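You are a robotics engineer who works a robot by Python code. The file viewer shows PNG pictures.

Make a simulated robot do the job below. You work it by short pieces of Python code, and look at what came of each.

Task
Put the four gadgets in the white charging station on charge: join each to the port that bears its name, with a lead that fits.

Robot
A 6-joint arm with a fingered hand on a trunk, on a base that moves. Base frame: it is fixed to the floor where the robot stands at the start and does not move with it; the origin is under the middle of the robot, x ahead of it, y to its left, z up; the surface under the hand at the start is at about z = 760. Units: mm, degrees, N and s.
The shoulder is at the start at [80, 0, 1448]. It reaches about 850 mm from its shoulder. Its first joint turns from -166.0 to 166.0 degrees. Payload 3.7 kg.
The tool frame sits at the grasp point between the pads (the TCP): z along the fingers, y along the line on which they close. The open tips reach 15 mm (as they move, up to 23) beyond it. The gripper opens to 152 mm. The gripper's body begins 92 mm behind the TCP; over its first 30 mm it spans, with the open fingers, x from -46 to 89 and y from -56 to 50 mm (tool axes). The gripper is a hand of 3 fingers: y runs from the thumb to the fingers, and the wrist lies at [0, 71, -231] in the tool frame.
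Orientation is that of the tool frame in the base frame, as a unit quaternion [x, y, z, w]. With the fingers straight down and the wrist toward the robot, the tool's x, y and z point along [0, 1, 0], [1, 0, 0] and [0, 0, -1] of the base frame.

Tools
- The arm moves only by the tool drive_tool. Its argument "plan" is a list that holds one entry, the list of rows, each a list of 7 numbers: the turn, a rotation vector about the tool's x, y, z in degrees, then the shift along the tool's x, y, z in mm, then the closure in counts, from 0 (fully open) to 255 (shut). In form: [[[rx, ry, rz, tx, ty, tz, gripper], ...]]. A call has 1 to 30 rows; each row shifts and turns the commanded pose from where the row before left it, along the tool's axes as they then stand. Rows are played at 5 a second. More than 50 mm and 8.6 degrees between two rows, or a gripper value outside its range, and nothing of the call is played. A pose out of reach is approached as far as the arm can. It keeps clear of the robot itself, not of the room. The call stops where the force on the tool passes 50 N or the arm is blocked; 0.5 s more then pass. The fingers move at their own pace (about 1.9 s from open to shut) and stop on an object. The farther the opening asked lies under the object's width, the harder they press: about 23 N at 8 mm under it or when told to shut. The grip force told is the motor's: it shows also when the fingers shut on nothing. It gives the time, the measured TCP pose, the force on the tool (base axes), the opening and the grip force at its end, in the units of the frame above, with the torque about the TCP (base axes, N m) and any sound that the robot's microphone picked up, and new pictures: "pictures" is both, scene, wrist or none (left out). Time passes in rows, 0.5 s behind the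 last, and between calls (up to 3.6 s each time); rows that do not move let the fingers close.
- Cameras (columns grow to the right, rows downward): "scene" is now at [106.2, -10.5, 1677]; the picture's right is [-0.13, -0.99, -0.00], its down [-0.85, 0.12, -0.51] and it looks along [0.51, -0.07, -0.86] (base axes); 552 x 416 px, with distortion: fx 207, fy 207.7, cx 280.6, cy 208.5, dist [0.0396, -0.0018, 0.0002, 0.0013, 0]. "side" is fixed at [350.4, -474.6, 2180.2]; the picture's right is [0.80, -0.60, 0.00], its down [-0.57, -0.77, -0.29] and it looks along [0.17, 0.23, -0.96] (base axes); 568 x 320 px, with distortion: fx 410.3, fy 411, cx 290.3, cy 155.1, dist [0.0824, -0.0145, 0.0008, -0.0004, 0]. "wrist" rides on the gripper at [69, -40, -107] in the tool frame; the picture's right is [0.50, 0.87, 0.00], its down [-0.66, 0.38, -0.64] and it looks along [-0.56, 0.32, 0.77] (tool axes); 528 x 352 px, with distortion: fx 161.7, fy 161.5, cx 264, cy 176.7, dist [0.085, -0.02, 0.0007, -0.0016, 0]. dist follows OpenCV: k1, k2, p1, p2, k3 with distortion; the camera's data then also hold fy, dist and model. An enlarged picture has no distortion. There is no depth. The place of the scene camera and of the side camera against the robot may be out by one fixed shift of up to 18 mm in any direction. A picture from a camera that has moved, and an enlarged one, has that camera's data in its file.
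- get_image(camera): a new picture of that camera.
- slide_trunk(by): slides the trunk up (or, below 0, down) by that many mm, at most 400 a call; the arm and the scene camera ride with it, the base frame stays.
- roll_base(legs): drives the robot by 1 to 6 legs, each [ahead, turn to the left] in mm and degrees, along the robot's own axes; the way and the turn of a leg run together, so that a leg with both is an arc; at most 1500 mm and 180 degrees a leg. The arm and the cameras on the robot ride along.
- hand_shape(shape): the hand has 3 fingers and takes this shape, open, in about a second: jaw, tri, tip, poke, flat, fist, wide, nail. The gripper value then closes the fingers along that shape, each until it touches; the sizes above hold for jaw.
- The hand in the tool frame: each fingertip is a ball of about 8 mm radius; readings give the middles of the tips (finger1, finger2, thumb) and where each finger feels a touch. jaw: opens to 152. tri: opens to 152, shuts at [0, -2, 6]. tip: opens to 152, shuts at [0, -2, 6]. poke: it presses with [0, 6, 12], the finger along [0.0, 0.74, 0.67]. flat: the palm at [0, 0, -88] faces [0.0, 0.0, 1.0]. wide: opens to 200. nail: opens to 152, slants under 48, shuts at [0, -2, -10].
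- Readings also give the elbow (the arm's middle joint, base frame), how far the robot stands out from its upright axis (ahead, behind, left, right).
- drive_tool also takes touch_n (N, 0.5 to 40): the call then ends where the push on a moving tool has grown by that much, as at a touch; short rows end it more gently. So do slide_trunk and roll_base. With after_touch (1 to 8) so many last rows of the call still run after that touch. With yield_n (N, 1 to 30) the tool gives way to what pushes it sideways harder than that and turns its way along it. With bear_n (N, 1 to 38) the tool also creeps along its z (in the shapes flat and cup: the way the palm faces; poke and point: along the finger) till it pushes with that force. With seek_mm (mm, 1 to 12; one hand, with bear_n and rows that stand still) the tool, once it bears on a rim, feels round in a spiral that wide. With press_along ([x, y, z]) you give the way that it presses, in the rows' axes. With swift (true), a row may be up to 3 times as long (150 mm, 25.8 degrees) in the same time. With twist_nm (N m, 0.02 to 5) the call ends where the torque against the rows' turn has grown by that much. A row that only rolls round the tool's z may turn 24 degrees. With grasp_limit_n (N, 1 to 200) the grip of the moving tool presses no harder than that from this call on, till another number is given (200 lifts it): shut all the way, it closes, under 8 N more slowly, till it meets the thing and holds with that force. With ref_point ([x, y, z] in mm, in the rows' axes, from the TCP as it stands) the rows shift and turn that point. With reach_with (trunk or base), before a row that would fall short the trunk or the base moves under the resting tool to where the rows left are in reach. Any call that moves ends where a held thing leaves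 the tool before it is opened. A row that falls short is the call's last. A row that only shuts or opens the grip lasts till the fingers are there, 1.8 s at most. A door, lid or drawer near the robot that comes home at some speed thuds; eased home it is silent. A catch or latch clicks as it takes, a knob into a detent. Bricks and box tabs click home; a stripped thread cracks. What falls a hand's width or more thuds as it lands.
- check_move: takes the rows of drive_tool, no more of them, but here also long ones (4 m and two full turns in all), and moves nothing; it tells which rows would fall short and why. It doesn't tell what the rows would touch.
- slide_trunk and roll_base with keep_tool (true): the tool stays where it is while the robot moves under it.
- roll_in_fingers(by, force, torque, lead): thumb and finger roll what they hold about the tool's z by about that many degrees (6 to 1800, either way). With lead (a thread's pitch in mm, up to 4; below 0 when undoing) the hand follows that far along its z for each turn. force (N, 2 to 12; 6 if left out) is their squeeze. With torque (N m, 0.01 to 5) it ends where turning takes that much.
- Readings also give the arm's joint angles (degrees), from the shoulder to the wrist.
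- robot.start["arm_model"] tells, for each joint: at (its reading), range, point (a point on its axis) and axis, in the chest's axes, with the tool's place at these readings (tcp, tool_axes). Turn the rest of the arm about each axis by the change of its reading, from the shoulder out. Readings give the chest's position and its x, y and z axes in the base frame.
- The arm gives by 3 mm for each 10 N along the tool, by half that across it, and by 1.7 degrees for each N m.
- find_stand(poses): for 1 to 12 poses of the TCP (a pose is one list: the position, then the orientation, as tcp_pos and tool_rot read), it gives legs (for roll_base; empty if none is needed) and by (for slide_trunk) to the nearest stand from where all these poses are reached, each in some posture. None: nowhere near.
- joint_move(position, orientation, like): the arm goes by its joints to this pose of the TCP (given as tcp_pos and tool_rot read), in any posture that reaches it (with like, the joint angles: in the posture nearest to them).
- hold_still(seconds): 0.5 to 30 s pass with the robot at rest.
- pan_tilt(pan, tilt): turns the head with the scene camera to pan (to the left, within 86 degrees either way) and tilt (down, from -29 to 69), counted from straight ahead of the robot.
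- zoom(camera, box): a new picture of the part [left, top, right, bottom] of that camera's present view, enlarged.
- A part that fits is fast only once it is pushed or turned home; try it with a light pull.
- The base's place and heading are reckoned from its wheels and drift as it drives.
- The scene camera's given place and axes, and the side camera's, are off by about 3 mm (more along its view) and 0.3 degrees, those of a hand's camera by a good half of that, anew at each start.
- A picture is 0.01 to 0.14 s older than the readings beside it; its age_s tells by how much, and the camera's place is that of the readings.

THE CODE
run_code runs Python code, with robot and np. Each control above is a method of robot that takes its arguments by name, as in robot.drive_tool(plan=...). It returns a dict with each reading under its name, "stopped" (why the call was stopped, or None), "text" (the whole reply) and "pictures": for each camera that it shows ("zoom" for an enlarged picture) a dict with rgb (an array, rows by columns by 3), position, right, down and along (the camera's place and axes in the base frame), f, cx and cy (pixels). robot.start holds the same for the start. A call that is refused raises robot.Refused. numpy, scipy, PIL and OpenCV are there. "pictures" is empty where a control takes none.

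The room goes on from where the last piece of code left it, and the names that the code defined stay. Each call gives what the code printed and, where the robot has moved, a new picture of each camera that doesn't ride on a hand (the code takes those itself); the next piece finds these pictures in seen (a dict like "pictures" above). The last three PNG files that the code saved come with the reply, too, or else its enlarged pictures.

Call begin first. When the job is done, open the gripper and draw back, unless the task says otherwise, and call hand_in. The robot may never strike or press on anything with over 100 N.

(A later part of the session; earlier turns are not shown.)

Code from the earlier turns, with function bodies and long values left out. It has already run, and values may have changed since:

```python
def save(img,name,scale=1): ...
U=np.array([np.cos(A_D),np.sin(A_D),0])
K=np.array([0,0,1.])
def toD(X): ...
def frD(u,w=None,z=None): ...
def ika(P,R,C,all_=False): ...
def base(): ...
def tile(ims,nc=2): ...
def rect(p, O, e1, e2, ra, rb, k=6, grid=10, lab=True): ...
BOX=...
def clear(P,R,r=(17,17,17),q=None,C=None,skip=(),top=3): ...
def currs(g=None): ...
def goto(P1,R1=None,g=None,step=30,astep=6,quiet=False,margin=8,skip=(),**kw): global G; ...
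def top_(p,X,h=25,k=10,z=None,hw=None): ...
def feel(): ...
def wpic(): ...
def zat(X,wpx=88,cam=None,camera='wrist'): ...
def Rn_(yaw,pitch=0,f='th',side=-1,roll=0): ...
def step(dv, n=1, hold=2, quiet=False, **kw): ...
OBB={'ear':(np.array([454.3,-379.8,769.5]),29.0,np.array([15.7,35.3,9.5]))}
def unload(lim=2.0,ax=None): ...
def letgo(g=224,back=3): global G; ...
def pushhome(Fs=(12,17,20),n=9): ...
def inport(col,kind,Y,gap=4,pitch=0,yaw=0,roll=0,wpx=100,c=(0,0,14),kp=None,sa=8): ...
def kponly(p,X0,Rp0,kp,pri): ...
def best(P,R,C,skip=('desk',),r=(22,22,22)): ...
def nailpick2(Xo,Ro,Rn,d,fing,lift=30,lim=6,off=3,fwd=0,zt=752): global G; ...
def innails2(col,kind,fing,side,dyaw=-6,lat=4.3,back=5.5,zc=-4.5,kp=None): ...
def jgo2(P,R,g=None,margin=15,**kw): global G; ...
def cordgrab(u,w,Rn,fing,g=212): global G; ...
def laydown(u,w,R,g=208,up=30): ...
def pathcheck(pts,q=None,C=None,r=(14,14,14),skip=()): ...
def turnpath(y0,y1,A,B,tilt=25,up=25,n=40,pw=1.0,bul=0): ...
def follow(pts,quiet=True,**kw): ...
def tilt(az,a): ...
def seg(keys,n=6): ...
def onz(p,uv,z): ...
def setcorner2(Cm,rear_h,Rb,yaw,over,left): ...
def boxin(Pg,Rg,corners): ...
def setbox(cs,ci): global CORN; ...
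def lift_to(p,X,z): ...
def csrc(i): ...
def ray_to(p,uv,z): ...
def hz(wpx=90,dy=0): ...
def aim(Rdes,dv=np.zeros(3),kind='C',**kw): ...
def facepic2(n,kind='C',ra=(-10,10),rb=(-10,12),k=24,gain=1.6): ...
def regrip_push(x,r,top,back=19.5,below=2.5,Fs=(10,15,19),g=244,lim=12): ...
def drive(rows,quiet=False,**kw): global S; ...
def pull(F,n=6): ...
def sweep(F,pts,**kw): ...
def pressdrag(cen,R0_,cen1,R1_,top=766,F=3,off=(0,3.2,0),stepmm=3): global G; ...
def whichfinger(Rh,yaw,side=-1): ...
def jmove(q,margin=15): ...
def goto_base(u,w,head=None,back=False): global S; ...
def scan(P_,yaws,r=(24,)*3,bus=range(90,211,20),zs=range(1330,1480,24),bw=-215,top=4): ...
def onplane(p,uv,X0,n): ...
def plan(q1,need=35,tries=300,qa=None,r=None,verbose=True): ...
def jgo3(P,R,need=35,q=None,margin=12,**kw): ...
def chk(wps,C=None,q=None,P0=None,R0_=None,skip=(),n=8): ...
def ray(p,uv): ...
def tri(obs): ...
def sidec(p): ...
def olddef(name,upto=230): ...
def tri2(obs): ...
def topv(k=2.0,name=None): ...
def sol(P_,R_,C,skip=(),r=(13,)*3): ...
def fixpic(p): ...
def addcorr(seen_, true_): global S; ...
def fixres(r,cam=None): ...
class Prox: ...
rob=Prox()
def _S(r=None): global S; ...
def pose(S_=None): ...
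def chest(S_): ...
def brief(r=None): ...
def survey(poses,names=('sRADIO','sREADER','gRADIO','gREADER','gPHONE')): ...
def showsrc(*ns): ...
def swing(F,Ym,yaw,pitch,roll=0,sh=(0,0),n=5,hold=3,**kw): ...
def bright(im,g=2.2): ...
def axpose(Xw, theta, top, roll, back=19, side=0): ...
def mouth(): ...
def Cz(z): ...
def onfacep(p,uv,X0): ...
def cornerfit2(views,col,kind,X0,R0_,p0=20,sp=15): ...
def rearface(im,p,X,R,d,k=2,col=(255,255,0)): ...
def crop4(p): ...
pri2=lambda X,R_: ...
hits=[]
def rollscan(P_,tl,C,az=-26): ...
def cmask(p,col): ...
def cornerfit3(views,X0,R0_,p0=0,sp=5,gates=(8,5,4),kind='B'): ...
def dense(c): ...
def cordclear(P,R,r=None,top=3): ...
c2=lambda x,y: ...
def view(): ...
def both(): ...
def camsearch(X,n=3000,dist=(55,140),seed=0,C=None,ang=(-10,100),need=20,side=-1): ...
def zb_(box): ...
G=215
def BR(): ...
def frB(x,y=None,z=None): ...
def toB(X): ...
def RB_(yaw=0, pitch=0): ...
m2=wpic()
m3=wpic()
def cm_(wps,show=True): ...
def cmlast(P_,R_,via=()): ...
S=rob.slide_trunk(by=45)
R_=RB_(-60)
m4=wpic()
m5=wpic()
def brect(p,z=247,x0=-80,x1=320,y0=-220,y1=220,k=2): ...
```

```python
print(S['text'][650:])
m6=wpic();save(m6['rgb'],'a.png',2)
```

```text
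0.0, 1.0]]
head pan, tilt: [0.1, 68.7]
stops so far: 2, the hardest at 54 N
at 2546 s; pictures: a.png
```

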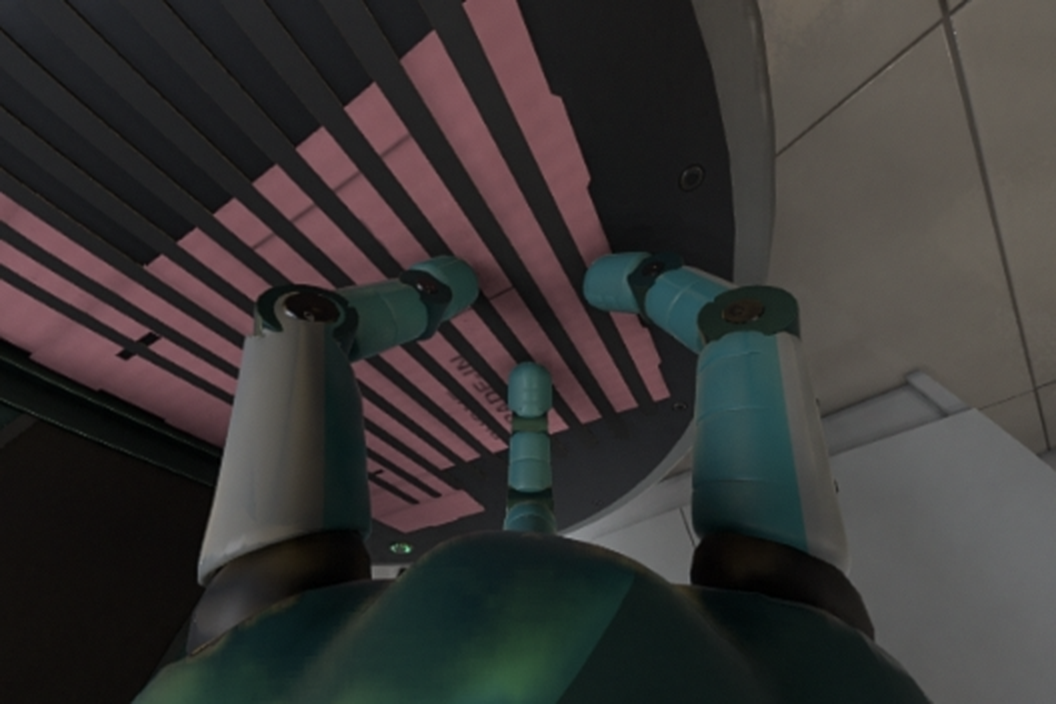

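```python
drive([[0,0,0,0,0,0,G]]*15,bear_n=2)
print(toB(pose()[0]));feel();print(S['text'][650:])
```

```text
t2546  | D [-186.9 -248.2  267.1] F [ 0.3 -0.3 -0.7] T [-0.    0.02  0.  ] grip 49.8 0.0 q [ 32. -15.   0.  71.  17. -93.  23.] 
    {'out of reach, approached as far as the arm can': "row 1 (row 1: the arm would meet the robot's body; short by 0.0 mm and 0.0 degrees)"}
[163.65 -17.77 267.1 ]
tips [[29.3, 17.2, 6.1], [-28.8, 17.4, 5.6], [-0.3, -34.0, 5.2]] touch None
  tipsD [[-154.3, -257.5, 260.8], [-210.5, -272.2, 261.6], [-195.7, -215.3, 262.0]]  touchD []
68.0, 268.0, 304.0, 304.0]
chest position: [-245.3, -291.0, 1009.5]
chest axes: [[0.9954, 0.0961, 0.0], [-0.0961, 0.9954, 0.0], [0.0, 0.0, 1.0]]
head pan, tilt: [0.1, 68.7]
stops so far: 2, the hardest at 54 N
at 2546 s; pictures: scene, side
```

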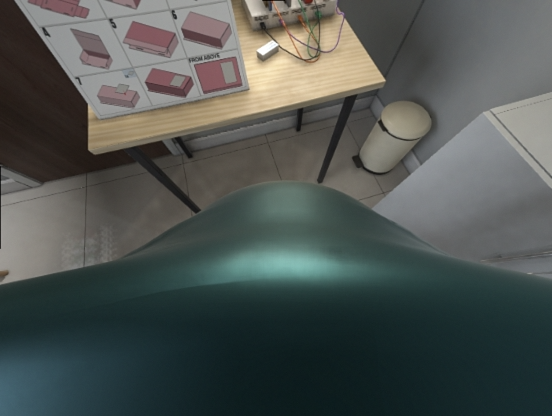

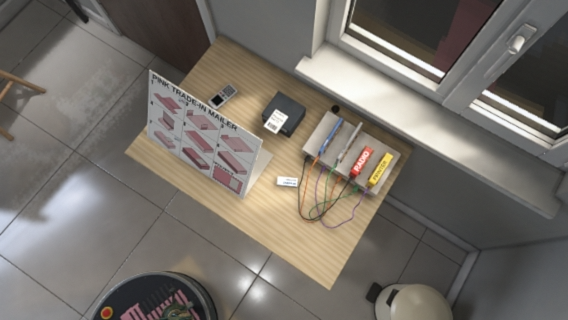

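```python
goto(frB(200,-20,320),RB_(-60),margin=-99)
goto(frB(340,-20,360),RB_(-60),margin=-99)
import inspect as _i
print(type(csrc),len(hits) if 'hits' in globals() else None)
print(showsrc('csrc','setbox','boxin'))
print(OBB);print(BOX)
```

```text
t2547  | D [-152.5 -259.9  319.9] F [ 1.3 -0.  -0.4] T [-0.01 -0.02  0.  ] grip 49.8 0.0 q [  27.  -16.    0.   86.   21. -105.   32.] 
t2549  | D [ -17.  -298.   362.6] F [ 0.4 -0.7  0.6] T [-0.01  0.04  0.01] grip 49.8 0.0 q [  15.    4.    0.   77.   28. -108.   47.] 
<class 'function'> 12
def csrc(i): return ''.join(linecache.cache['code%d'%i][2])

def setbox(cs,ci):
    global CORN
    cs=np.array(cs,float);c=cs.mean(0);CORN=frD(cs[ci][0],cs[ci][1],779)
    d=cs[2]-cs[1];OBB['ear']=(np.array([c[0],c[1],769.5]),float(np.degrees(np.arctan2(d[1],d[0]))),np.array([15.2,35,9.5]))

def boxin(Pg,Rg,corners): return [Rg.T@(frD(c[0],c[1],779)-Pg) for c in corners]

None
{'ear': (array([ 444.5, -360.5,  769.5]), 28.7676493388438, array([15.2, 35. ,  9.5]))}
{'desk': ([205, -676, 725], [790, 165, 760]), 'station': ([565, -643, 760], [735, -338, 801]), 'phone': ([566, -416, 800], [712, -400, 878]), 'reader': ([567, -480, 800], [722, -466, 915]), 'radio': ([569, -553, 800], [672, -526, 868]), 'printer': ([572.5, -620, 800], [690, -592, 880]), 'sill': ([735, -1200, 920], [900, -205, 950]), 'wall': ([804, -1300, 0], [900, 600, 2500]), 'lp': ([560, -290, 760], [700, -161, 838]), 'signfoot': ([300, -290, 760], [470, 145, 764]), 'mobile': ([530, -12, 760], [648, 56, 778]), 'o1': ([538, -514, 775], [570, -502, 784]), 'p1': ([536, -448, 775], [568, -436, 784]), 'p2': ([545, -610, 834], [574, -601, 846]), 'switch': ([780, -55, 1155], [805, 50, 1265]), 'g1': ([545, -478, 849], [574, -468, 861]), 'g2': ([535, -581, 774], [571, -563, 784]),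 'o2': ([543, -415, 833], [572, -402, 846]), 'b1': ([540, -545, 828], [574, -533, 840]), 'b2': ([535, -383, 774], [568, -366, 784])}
at 2549 s; pictures: scene, side
```

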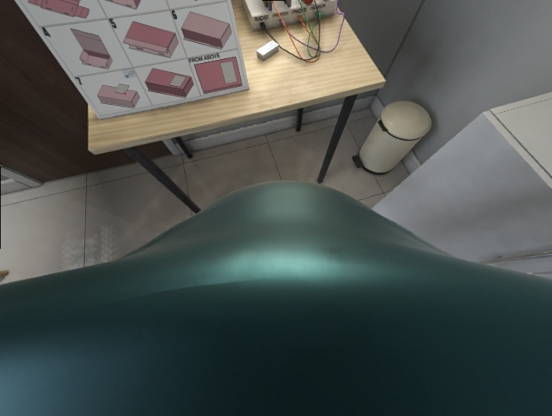

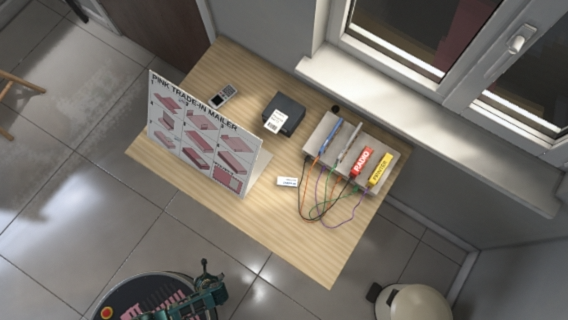

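```python
S=rob.slide_trunk(by=400);S=rob.slide_trunk(by=55);base()
jmove([0,10,0,128,0,-65,120])
S=rob.roll_base(legs=[[290,0]]);print(S['stopped'],S.get('heard'));base();brief()
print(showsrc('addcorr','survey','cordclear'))
```

```text
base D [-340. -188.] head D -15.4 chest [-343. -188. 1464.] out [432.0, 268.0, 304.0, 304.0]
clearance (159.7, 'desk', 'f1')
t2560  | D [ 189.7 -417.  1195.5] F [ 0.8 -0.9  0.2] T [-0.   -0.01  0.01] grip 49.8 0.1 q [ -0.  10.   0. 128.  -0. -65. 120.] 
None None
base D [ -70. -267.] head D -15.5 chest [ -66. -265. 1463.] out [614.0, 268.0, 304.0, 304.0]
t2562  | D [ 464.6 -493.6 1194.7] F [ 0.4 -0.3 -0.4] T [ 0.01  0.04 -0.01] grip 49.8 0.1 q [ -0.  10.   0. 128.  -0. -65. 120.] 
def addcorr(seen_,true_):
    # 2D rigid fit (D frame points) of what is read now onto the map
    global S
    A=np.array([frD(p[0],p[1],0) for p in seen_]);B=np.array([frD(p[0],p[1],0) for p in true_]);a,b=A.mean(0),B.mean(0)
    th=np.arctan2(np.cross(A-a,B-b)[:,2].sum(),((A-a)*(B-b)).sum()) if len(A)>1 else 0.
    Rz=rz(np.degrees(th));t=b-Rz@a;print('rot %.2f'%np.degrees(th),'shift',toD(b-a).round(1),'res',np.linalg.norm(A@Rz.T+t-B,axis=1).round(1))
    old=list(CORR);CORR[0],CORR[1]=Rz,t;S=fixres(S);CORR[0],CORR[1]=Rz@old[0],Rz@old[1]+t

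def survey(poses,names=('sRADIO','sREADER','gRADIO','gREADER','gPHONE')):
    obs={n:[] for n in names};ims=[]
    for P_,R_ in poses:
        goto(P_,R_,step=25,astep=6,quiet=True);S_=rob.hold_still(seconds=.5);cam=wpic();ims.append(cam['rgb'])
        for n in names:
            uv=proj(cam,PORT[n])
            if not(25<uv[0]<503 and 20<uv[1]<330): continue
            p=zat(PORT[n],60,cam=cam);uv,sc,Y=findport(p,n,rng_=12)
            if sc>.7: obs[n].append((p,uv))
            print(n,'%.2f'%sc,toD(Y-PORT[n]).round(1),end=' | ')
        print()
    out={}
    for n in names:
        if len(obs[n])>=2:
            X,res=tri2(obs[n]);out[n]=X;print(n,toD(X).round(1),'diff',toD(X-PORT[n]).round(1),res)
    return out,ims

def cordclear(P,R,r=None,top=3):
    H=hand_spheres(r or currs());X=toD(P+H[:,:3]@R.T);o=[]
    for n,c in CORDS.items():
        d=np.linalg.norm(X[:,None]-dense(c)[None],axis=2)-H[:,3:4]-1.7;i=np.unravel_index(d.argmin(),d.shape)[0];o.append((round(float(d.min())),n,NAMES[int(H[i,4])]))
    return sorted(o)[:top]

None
at 2562 s; pictures: scene, side
```

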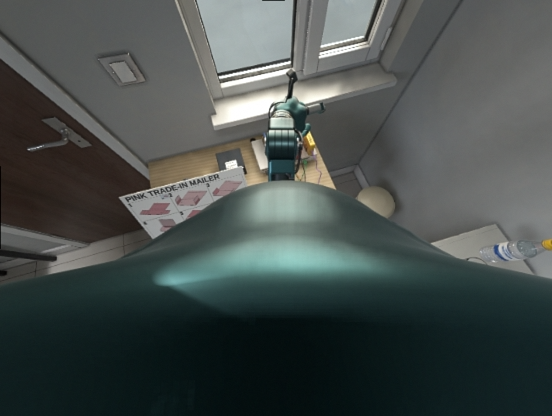

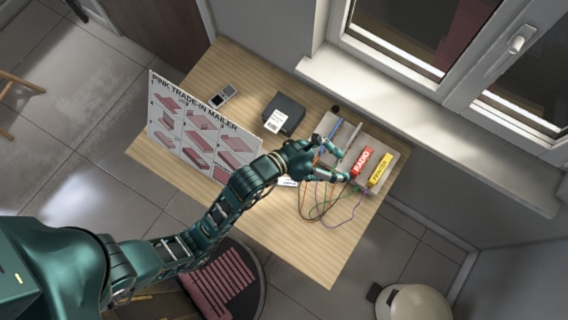

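```python
S=rob.roll_base(legs=[[22,0]]);base()
jgo3(frD(380,-430,1010),Rn_(120),q=[15,10,0,110,35,-97,131])
S=rob.slide_trunk(by=-90);base()
Pb=frD(444.5,-360.5,0)+8.3*Rn_(119)[:,1];Pb[2]=850
chk([(Pb,Rn_(119))])
goto(Pb,Rn_(119),step=20)
rob.hold_still(seconds=.5)
pz=zat(frD(446,-360,775),200)
save(top_(pz,frD(445,-365,779),55,8,hw=65),'a.png')
save(wpic()['rgb'],'b.png',2)
```

```text
base D [ -47. -269.] head D -15.4 chest [ -45. -270. 1463.] out [614.0, 268.0, 304.0, 304.0]
plan (103.6, 'sign', 'th') [] need 35 tries 0
t2566  | D [ 380.6 -429.5 1008.7] F [ 0.2 -0.2  0. ] T [-0.04 -0.02  0.02] grip 49.8 0.1 q [ 15.  10.   0. 111.  34. -98. 131.] 
base D [ -47. -269.] head D -15.4 chest [ -47. -270. 1373.] out [562.0, 268.0, 304.0, 304.0]
[ 437. -365.  850.] [  2  11   0  94  29 -77 134] m 20 jump 3 (33.3, 'sign', 'f2')
t2570  | D [ 437.1 -363.   845.9] F [-0.3  1.5  0.9] T [-0.   -0.03  0.01] grip 49.8 0.1 q [  2.  11.   0.  94.  28. -76. 134.]
at 2570 s; pictures: scene, side, a.png, b.png
```

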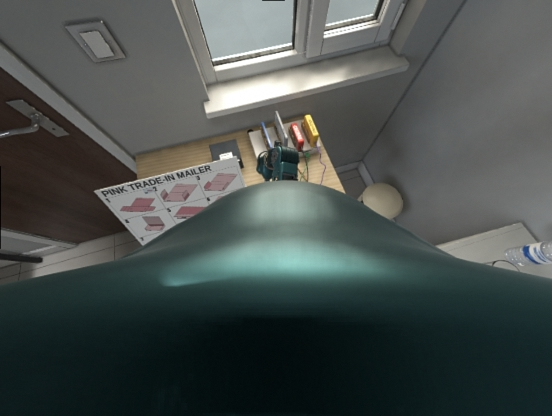

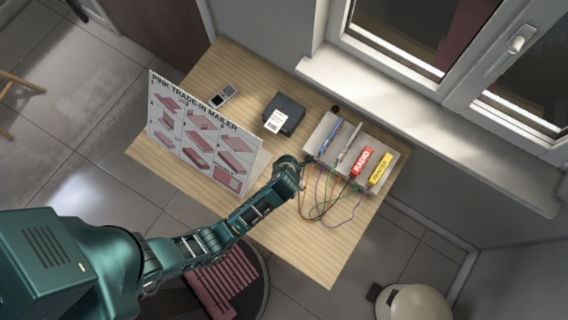

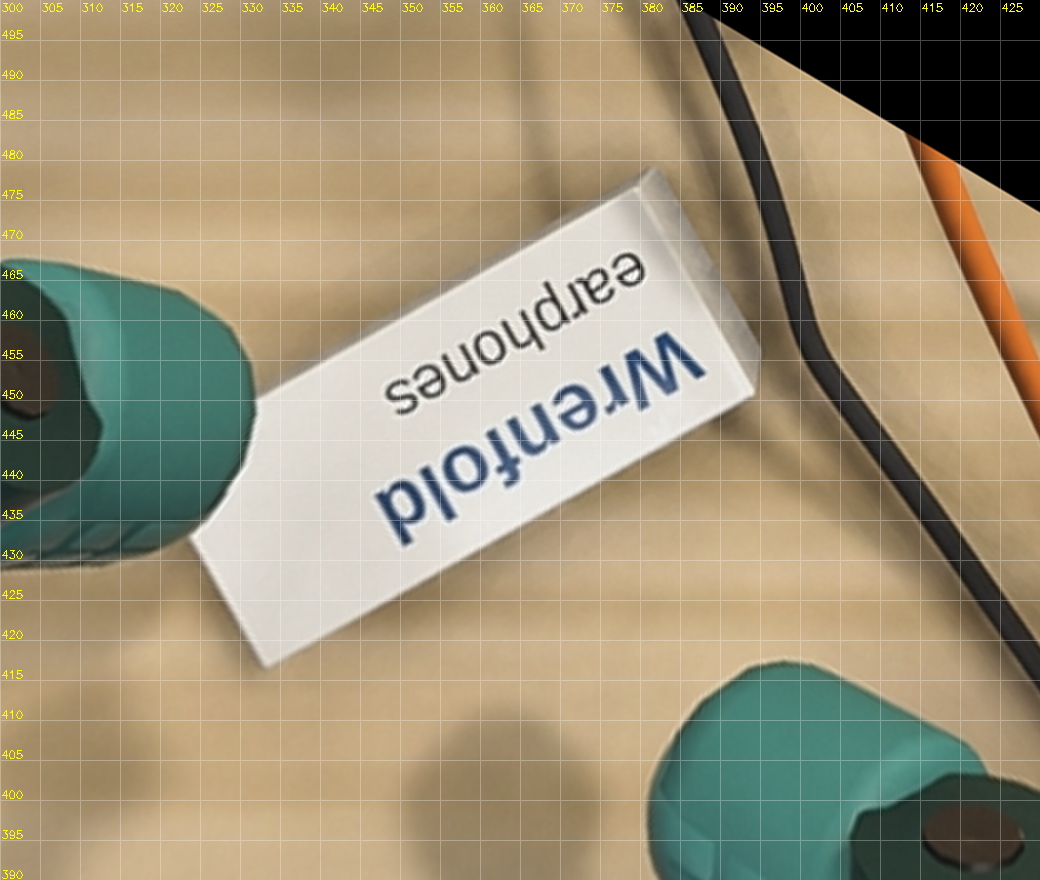

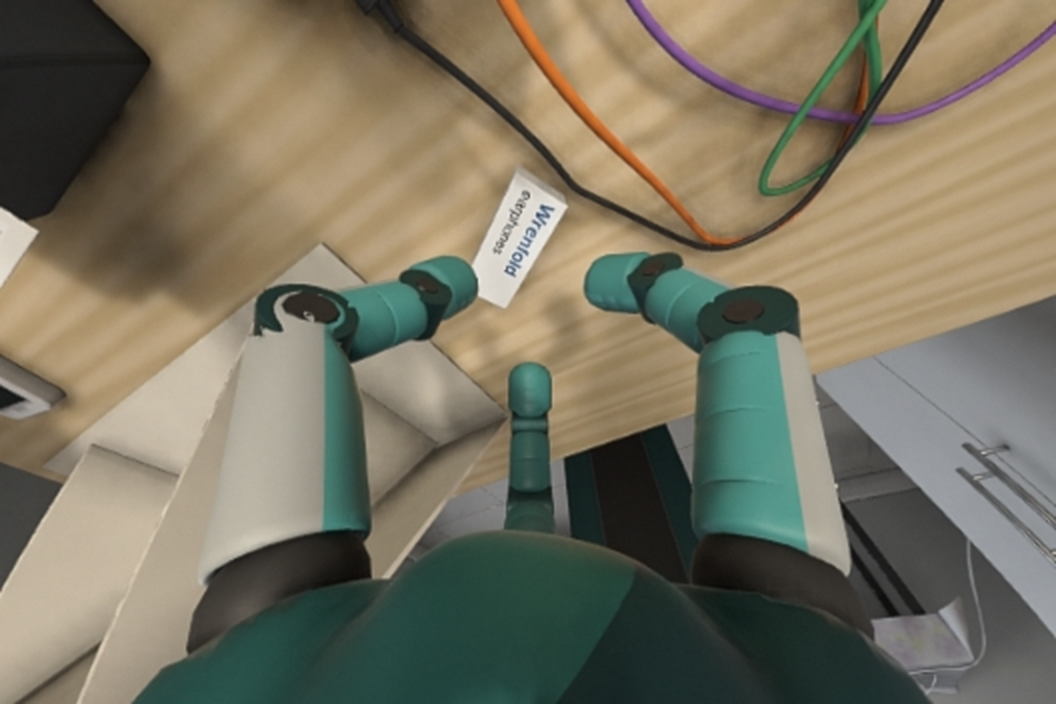

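```python
addcorr([[446.55,-356.6]],[[444.5,-360.5]])
Rb=Rn_(119.4);Pb=frD(444.5,-360.5,0)+8.3*Rb[:,1]-9*Rb[:,0]
Pb[2]=781;print(clear(Pb,Rb,currs(),np.array(S['joint angles']),chest(S))[:4],cordclear(Pb,Rb))
Pb[2]=805;goto(Pb,Rb,step=10,margin=3)
pz=zat(frD(446,-360,775),260);save(top_(pz,frD(445,-360,779),60,7,hw=65),'a.png');feel()
```

```text
rot 0.00 shift [-2.1 -3.9  0. ] res [0.]
[(1.9, 'ear', 'f1'), (7.0, 'desk', 'f1'), (37.1, 'sign', 'palm')] [(18, 'bS', 'f1'), (32, 'oG', 'f1'), (68, 'pS', 'f1')]
t2571  | D [ 432.8 -358.1  807.2] F [0.4 0.2 0.7] T [-0.02  0.02  0.02] grip 49.8 0.1 q [  0.   9.   0.  87.  29. -68. 131.] 
tips [[29.3, 17.2, 6.1], [-28.8, 17.4, 5.6], [-0.3, -34.0, 5.2]] touch None
  tipsD [[432.1, -392.1, 801.2], [403.6, -341.4, 801.5], [462.4, -341.3, 802.0]]  touchD []
at 2571 s; pictures: scene, side, a.png
```

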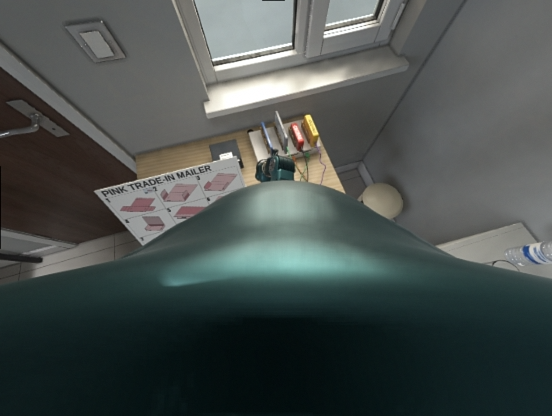

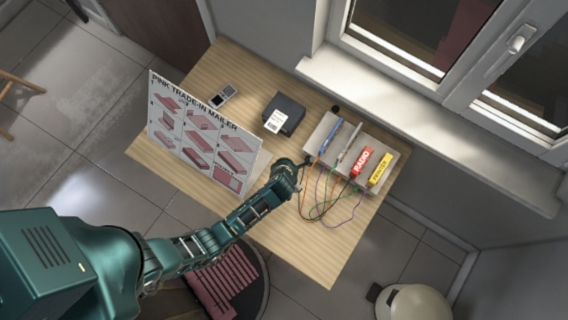

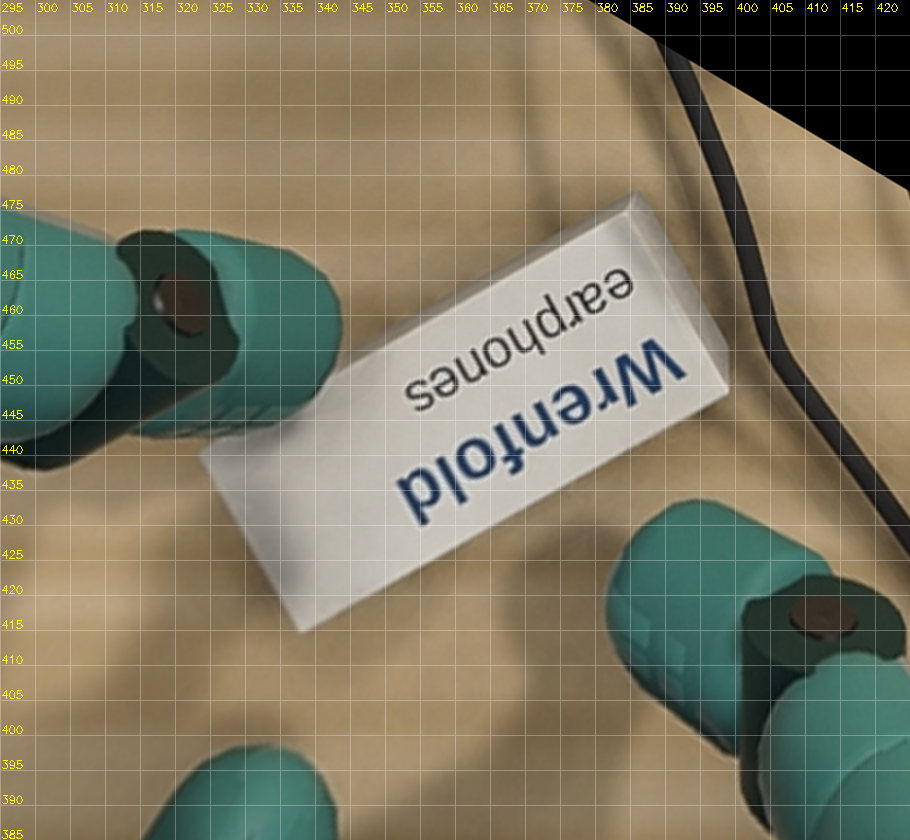

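```python
Pb[2]=780.5;goto(Pb,Rb,step=3,margin=-99,touch_n=2.5)
G=215;drive([[0,0,0,0,0,0,G]]*8,grasp_limit_n=5);feel()
G=230;drive([[0,0,0,0,0,0,G]]*4,grasp_limit_n=14);feel()
Pbx0,Rbx0=pose();PbxD=toD(Pbx0);print(PbxD)
BXC=Rbx0.T@(frD(444.5,-360.5,769.5)-Pbx0);print('box centre in tool',BXC)
step(8*K,3,0,True);step(30*K-8*U,3,1);feel()
save(wpic()['rgb'],'a.png',2)
```

```text
t2574  | D [ 433.  -357.7  779. ] F [-0.1 -0.7  0.7] T [0.01 0.02 0.  ] grip 49.8 0.1 q [  0.  10.   0.  80.  31. -64. 127.] 
t2576  | D [ 433.1 -357.7  779.2] F [ 0.9 -0.3 -0.3] T [ 0.02  0.   -0.02] grip 40.7 5.4 q [  0.  10.   0.  80.  31. -64. 127.] mean F [-0.3 -0.2 -0. ]
tips [[23.3, 12.8, 4.7], [-21.9, 13.3, 5.2], [-0.5, -29.5, 5.2]] touch [[23.0, 7.6, 5.9], [-22.7, 7.2, 5.7], [0.0, -23.4, 6.3]]
  tipsD [[433.4, -384.2, 774.4], [410.7, -345.1, 774.1], [458.5, -342.7, 774.0]]  touchD [[437.8, -381.4, 773.2], [415.6, -341.4, 773.6], [453.4, -346.1, 772.9]]
t2577  | D [ 433.2 -357.7  779.1] F [-0.4 -0.   0.6] T [0.02 0.03 0.  ] grip 39.3 13.9 q [  0.  10.   0.  80.  31. -64. 127.] mean F [-0.1 -0.1  0.1]
tips [[17.3, 11.2, 3.8], [-18.4, 9.9, 3.9], [-0.1, -29.9, 6.2]] touch [[17.5, 4.7, 6.5], [-18.1, 4.7, 5.8], [-0.1, -25.3, 5.4]]
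  tipsD [[432.0, -378.2, 775.2], [415.5, -346.6, 775.3], [459.1, -342.8, 772.9]]  touchD [[437.7, -375.2, 772.5], [420.2, -344.2, 773.4], [455.1, -345.1, 773.7]]
[ 433.19 -357.69  779.1 ]
box centre in tool [ 8.06 -8.45  9.57]
t2580  | D [ 424.1 -356.7  817.7] F [-0.5 -0.3 -0.6] T [ 0.01 -0.03 -0.01] grip 39.3 13.5 q [  1.   8.   0.  91.  29. -72. 132.] 
tips [[18.1, 10.9, 3.2], [-18.4, 9.9, 3.9], [-0.1, -29.9, 6.2]] touch [[19.3, 5.1, 5.9], [-17.7, 4.8, 6.7], [0.0, -25.7, 5.7]]
  tipsD [[423.6, -377.8, 814.4], [406.5, -345.6, 813.9], [450.1, -341.8, 811.5]]  touchD [[429.2, -376.0, 811.7], [411.2, -343.6, 811.1], [446.5, -344.0, 812.0]]
at 2580 s; pictures: scene, side, a.png
```

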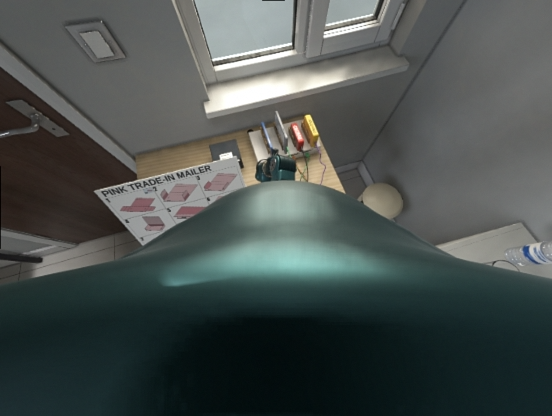

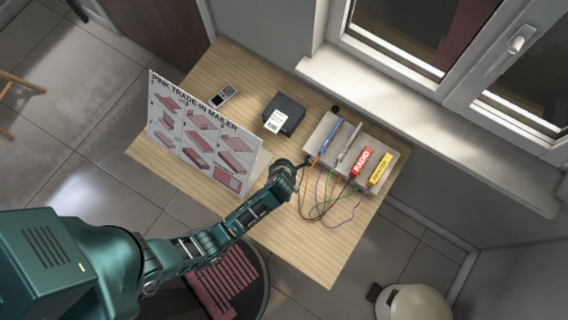

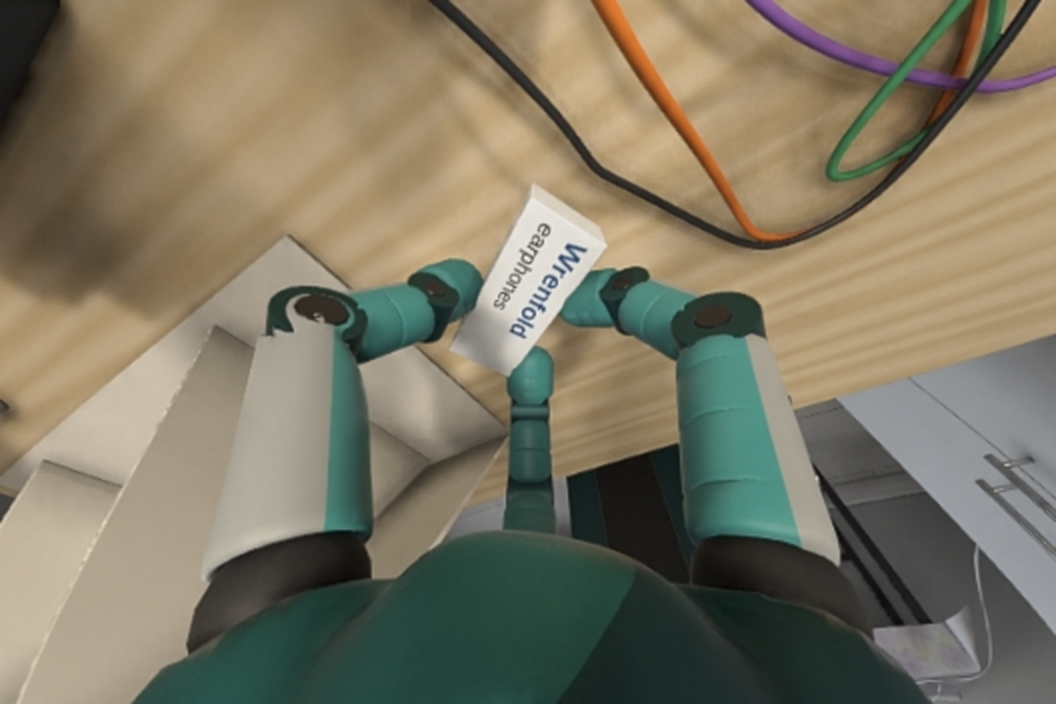

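```python
del OBB['ear']
goto(frD(400,-400,900),Rn_(119),step=15,quiet=True)
goto(frD(350,-440,900),Rn_(110),step=20,quiet=True)
P,R=pose();d=BR()[1][:,0]
for t in (0,50,100,150,200,290):
    C=chest(S);print(t,clear(P-t*d,R,currs(),np.array(S['joint angles']),(C[0]-t*d,C[1]))[0])
S=rob.roll_base(legs=[[-300,0]]);print(S['stopped'],S.get('heard'));base();brief()
CT=np.array([43,-10,19.])
for cz in (1020,1000,980,960):
    C=(frB(0,0,cz),BR()[1])
    for yaw,pit in ((-90,25),(-90,20)):
        o=[];R_=RB_(yaw,pit)
        for x,y in ((130,-20),(245,-20),(190,90),(190,-60)):
            ss=[(q,m) for q,m in ika(frB(x,y,247)-R_@CT,R_,C) if abs(q[0])<100]
            o.append((ss[0][0].round().astype(int).tolist(),round(ss[0][1])) if ss else None)
        print(cz,yaw,pit,o)
```

```text
0 (120.2, 'sign', 'th')
50 (113.3, 'sign', 'th')
100 (121.3, 'sign', 'th')
150 (125.6, 'desk', 'th')
200 (126.8, 'desk', 'th')
290 (161.5, 'desk', 'th')
None None
base D [-341. -193.] head D -14.8 chest [-341. -194. 1373.] out [531.0, 268.0, 304.0, 304.0]
t2585  | D [  58.2 -356.6  900. ] F [0.2 0.2 0.1] T [-0.02  0.01 -0.02] grip 39.9 14.3 q [ 18.   4.   0. 115.  30. -92. 135.] 
1020 -90 25 [([41, -11, 0, 64, 16, -96, 54], 19), ([24, 6, 0, 44, 27, -89, 66], 26), ([-3, -8, 0, 61, 42, -79, 84], 36), ([39, 1, 0, 51, 18, -95, 55], 20)]
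1020 -90 20 [([47, -14, 0, 68, 15, -95, 46], 20), ([26, 1, 0, 52, 28, -89, 62], 26), ([-3, -12, 0, 66, 43, -76, 82], 39), ([42, -3, 0, 57, 18, -95, 50], 20)]
1000 -90 25 [([41, -14, 0, 72, 16, -101, 55], 14), ([24, 2, 0, 55, 28, -96, 69], 19), ([-3, -11, 0, 69, 42, -83, 88], 32), ([39, -2, 0, 61, 18, -101, 57], 14)]
1000 -90 20 [([47, -17, 0, 75, 15, -100, 48], 15), ([26, -2, 0, 62, 28, -95, 65], 20), ([-3, -14, 0, 73, 42, -80, 85], 35), ([42, -6, 0, 66, 18, -101, 52], 14)]
980 -90 25 [([41, -16, 0, 79, 17, -106, 57], 9), ([24, 0, 0, 64, 28, -101, 72], 14), ([-3, -13, 0, 76, 41, -87, 91], 28), ([39, -5, 0, 69, 18, -107, 59], 8)]
980 -90 20 [([47, -19, 0, 82, 15, -104, 49], 11), ([26, -4, 0, 70, 28, -100, 68], 15), ([-3, -17, 0, 80, 41, -83, 88], 32), ([42, -8, 0, 74, 18, -106, 54], 9)]
960 -90 25 [([41, -18, 0, 85, 17, -110, 58], 5), ([24, -2, 0, 71, 29, -106, 74], 9), ([-3, -15, 0, 83, 41, -91, 94], 24), ([39, -7, 0, 76, 19, -111, 61], 4)]
960 -90 20 [([47, -21, 0, 88, 15, -109, 50], 6), ([26, -6, 0, 77, 29, -104, 70], 11), ([-3, -19, 0, 87, 41, -87, 91], 28), ([42, -10, 0, 80, 19, -110, 55], 5)]
at 2585 s; pictures: scene, side
```

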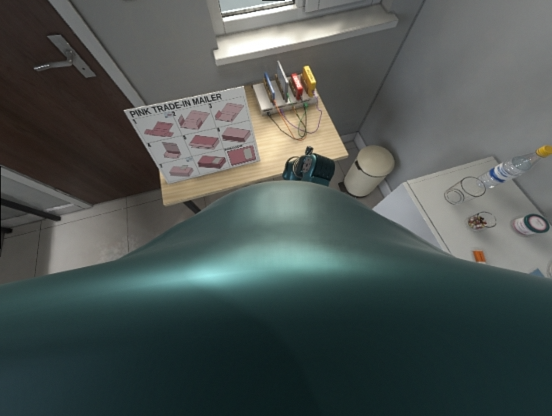

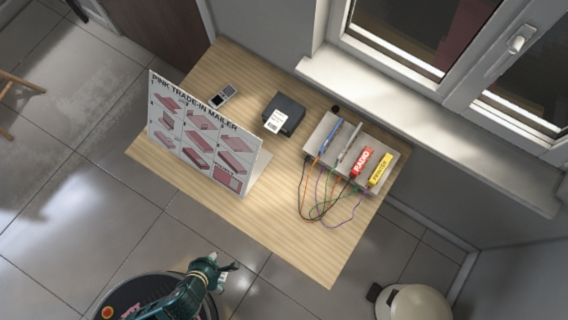

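```python
Rt_=RB_(-90,25)
wps=[(frB(380,-20,800),RB_(-110,0)),(frB(260,-20,700),Rt_)];chk(wps)
for w_ in wps: goto(*w_,step=25,astep=5,margin=30,quiet=True)
S=rob.slide_trunk(by=-358);base();brief();print(toB(pose()[0]))
r=cm_([(frB(135,-20,270)-Rt_@CT,Rt_),(frB(135,-20,244)-Rt_@CT,Rt_),(frB(245,-20,244)-Rt_@CT,Rt_)])
save(wpic()['rgb'],'a.png',2)
```

```text
[  21. -309.  800.] [ 17  -2   0  99  40 -94  97] m 21 jump 5 (156.1, 'desk', 'th')
[ -95. -279.  700.] [  18    4    0   65   32 -103   79] m 12 jump 6 (140.6, 'desk', 'cam')
base D [-341. -193.] head D -14.8 chest [-343. -193. 1015.] out [416.0, 268.0, 304.0, 304.0]
t2594  | D [ -94.2 -278.5  341.4] F [ 0.3  0.5 -0.6] T [ 0.05  0.01 -0.01] grip 39.8 13.3 q [  18.    4.    0.   64.   32. -103.   79.] 
[260.57 -19.8  341.4 ]
every row is in reach
fingertips at the last pose, as now bent (base frame): [[-10.0, -307.0, 267.0], [-44.0, -310.0, 283.0], [-32.0, -268.0, 273.0]]
at 2594 s; pictures: scene, side, a.png
```

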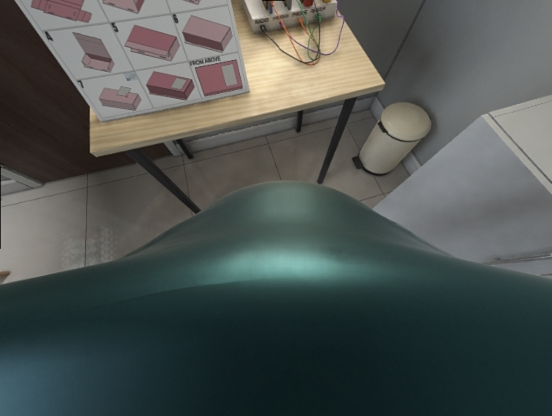

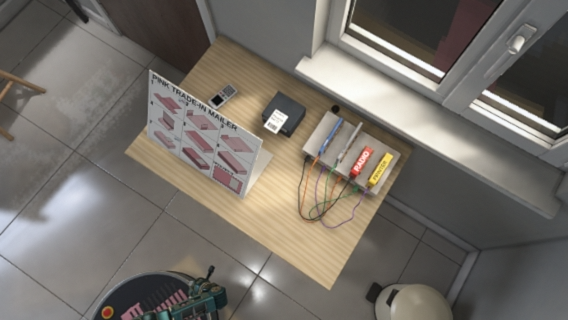

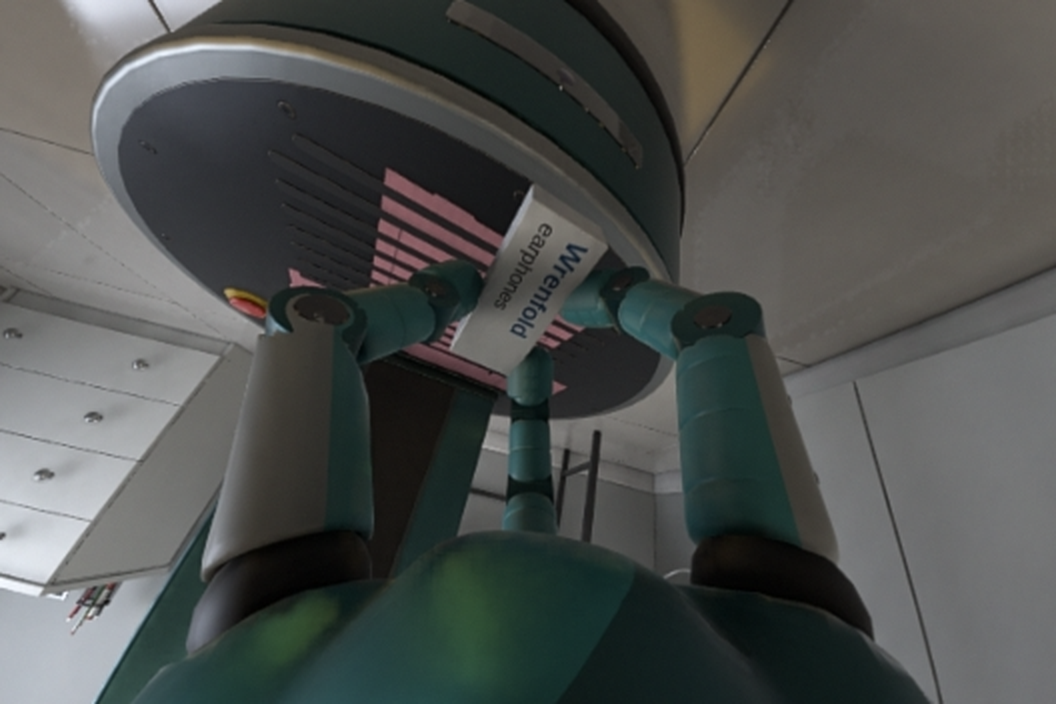

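```python
def cpos():
    P,R=pose();return toB(P+R@CT).round(1)
def FB(): return (BR()[1].T@np.array(S['mean force'] if 'mean force' in S else S['wrist_force'])).round(1)
EX,EY=BR()[1][:,0],BR()[1][:,1]
goto(frB(140,-17,262)-Rt_@CT,Rt_,margin=-99,step=20);step([0,0,0],1,3);print(cpos(),FB())
step([0,0,-18],18,hold=0,touch_n=1.5);print(cpos(),FB())
step([0,0,0],1,4);print(cpos(),FB());feel()
d0=wpic();save(d0['rgb'],'a.png',2)
```

```text
t2596  | D [-243.4 -245.3  299.2] F [ 0.   0.  -0.5] T [0.   0.   0.03] grip 39.4 13.9 q [  37.  -14.    0.   72.   19. -100.   58.] 
t2598  | D [-243.  -245.7  299.3] F [-0.7  0.9 -0.3] T [-0.01  0.   -0.04] grip 39.4 14.7 q [  37.  -14.    0.   72.   19. -100.   58.] mean F [-0.1 -0.1 -0.4]
[139.4 -16.2 264. ] [-0.1 -0.1 -0.4]
t2601 STOP: stopped in row 15: the force on the tool changed by as much as was ask | D [-244.3 -247.3  284.5] F [-0.4 -0.   0.6] T [-0.   -0.01  0.03] grip 39.7 13.7 q [ 37. -12.   0.  66.  18. -97.  57.] 
[138.6 -18.1 249.2] [-0.4 -0.2  0.6]
t2603  | D [-244.3 -247.3  284.6] F [ 0.5 -0.2  0.2] T [ 0.04 -0.06  0.01] grip 39.6 13.5 q [ 37. -12.   0.  66.  18. -97.  57.] mean F [-0.  -0.1  0.5]
[138.6 -18.1 249.3] [-0.  -0.1  0.5]
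tips [[18.6, 10.9, 4.5], [-18.4, 9.9, 3.9], [-0.1, -29.9, 6.2]] touch [[18.7, 4.9, 5.7], [-17.9, 5.4, 5.7], [-0.6, -25.0, 6.0]]
  tipsD [[-232.6, -261.7, 272.7], [-264.6, -252.1, 288.8], [-239.2, -217.7, 279.0]]  touchD [[-231.5, -255.8, 271.6], [-263.7, -247.7, 287.0], [-240.8, -222.4, 279.4]]
at 2603 s; pictures: scene, side, a.png
```

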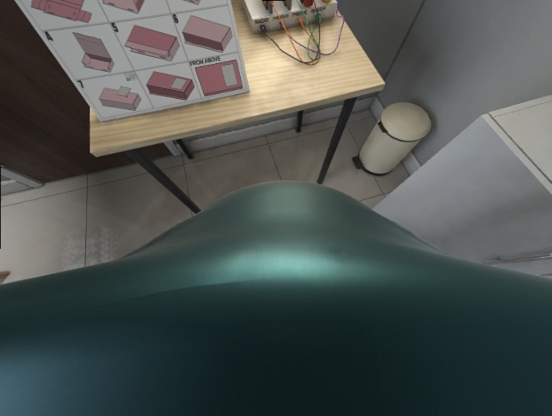

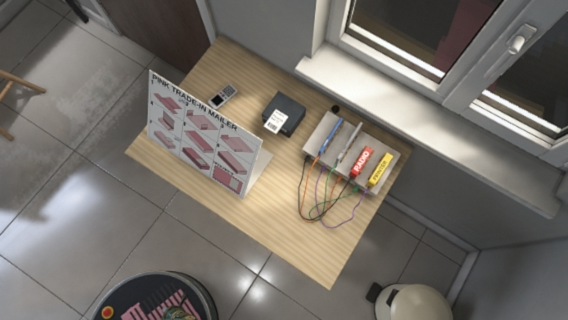

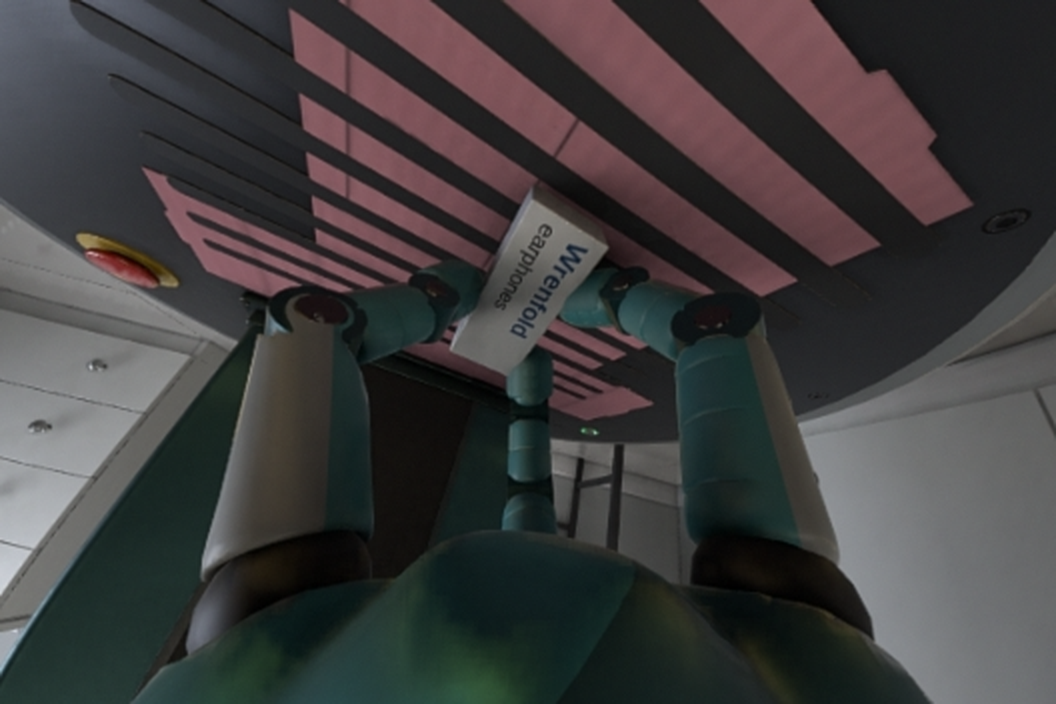

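```python
drive([[0,0,0,0,0,0,G]]*5,bear_n=2.5,press_along=[float(x) for x in pose()[1].T@(-K)]);print(cpos(),FB())
t=pose()[1].T@(EX*2)
drive([[0,0,0,*map(float,t),G]]*10,bear_n=2.5,press_along=[float(x) for x in pose()[1].T@(-K)]);print(cpos(),FB())
d1=wpic();save(d1['rgb'],'a.png',2)
save(tile([brect(d0,x0=40,x1=280,y0=-140,y1=120,k=3),brect(d1,x0=40,x1=280,y0=-140,y1=120,k=3)]),'b.png')
```

```text
t2604  | D [-244.3 -247.3  284. ] F [-0.   0.4  2.9] T [ 0.02 -0.06  0.03] grip 40.0 14.1 q [ 37. -12.   0.  66.  18. -97.  57.] mean F [-0.4 -0.2  1.6]
[138.6 -18.1 248.7] [-0.3 -0.3  1.6]
t2606  | D [-224.4 -251.6  283.2] F [-0.8  0.3  2.3] T [-0.01 -0.03 -0.02] grip 37.8 14.4 q [ 33.  -9.   0.  64.  21. -96.  60.] 
[158.9 -17.1 247.9] [-0.8  0.1  2.3]
at 2606 s; pictures: scene, side, a.png, b.png
```

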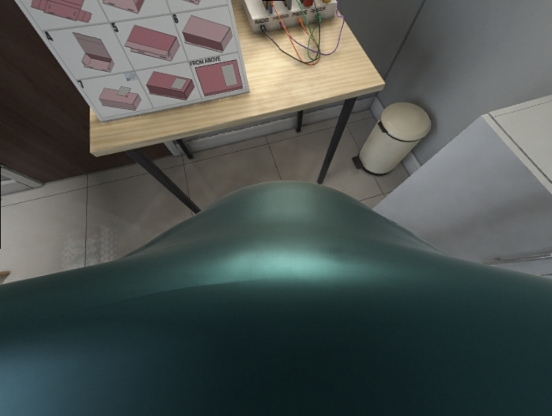

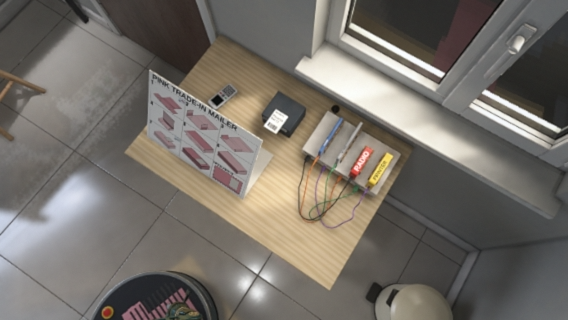

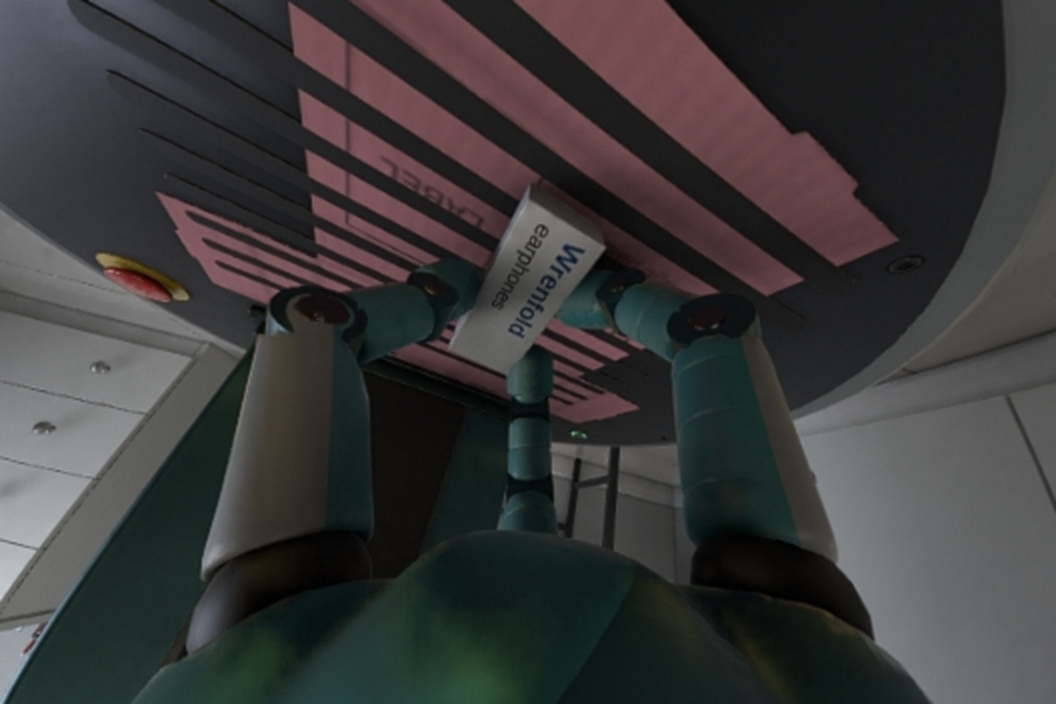

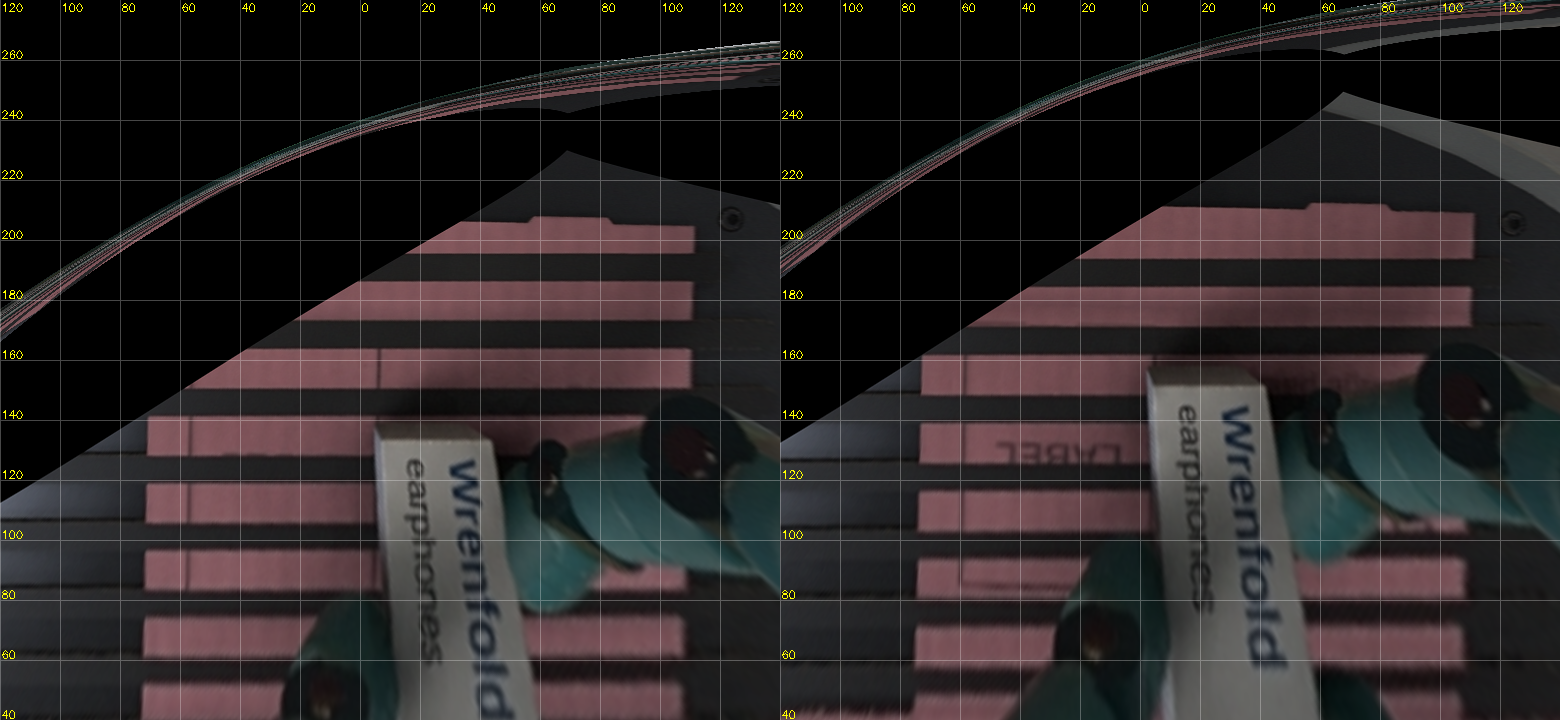

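```python
def stroke(dx,dy=0,f=3.5,v=4):
    n=int(np.ceil(np.hypot(dx,dy)/v));t=pose()[1].T@((EX*dx+EY*dy)/n)
    drive([[0,0,0,*map(float,t),G]]*n,True,bear_n=f,press_along=[float(x) for x in pose()[1].T@(-K)]);print(cpos(),FB(),S['grip_width'],S['fingertips'])
stroke(60)
d2=wpic();save(d2['rgb'],'a.png',2)
save(tile([brect(d1,x0=60,x1=320,y0=-140,y1=120,k=3),brect(d2,x0=60,x1=320,y0=-140,y1=120,k=3)]),'b.png')
```

```text
[219.1 -17.2 247.5] [-1.  -0.5  1.5] 38.3 [[17.7, 10.2, 2.9], [-16.5, 9.6, 3.6], [0.0, -30.9, 7.2]]
at 2610 s; pictures: scene, side, a.png, b.png
```

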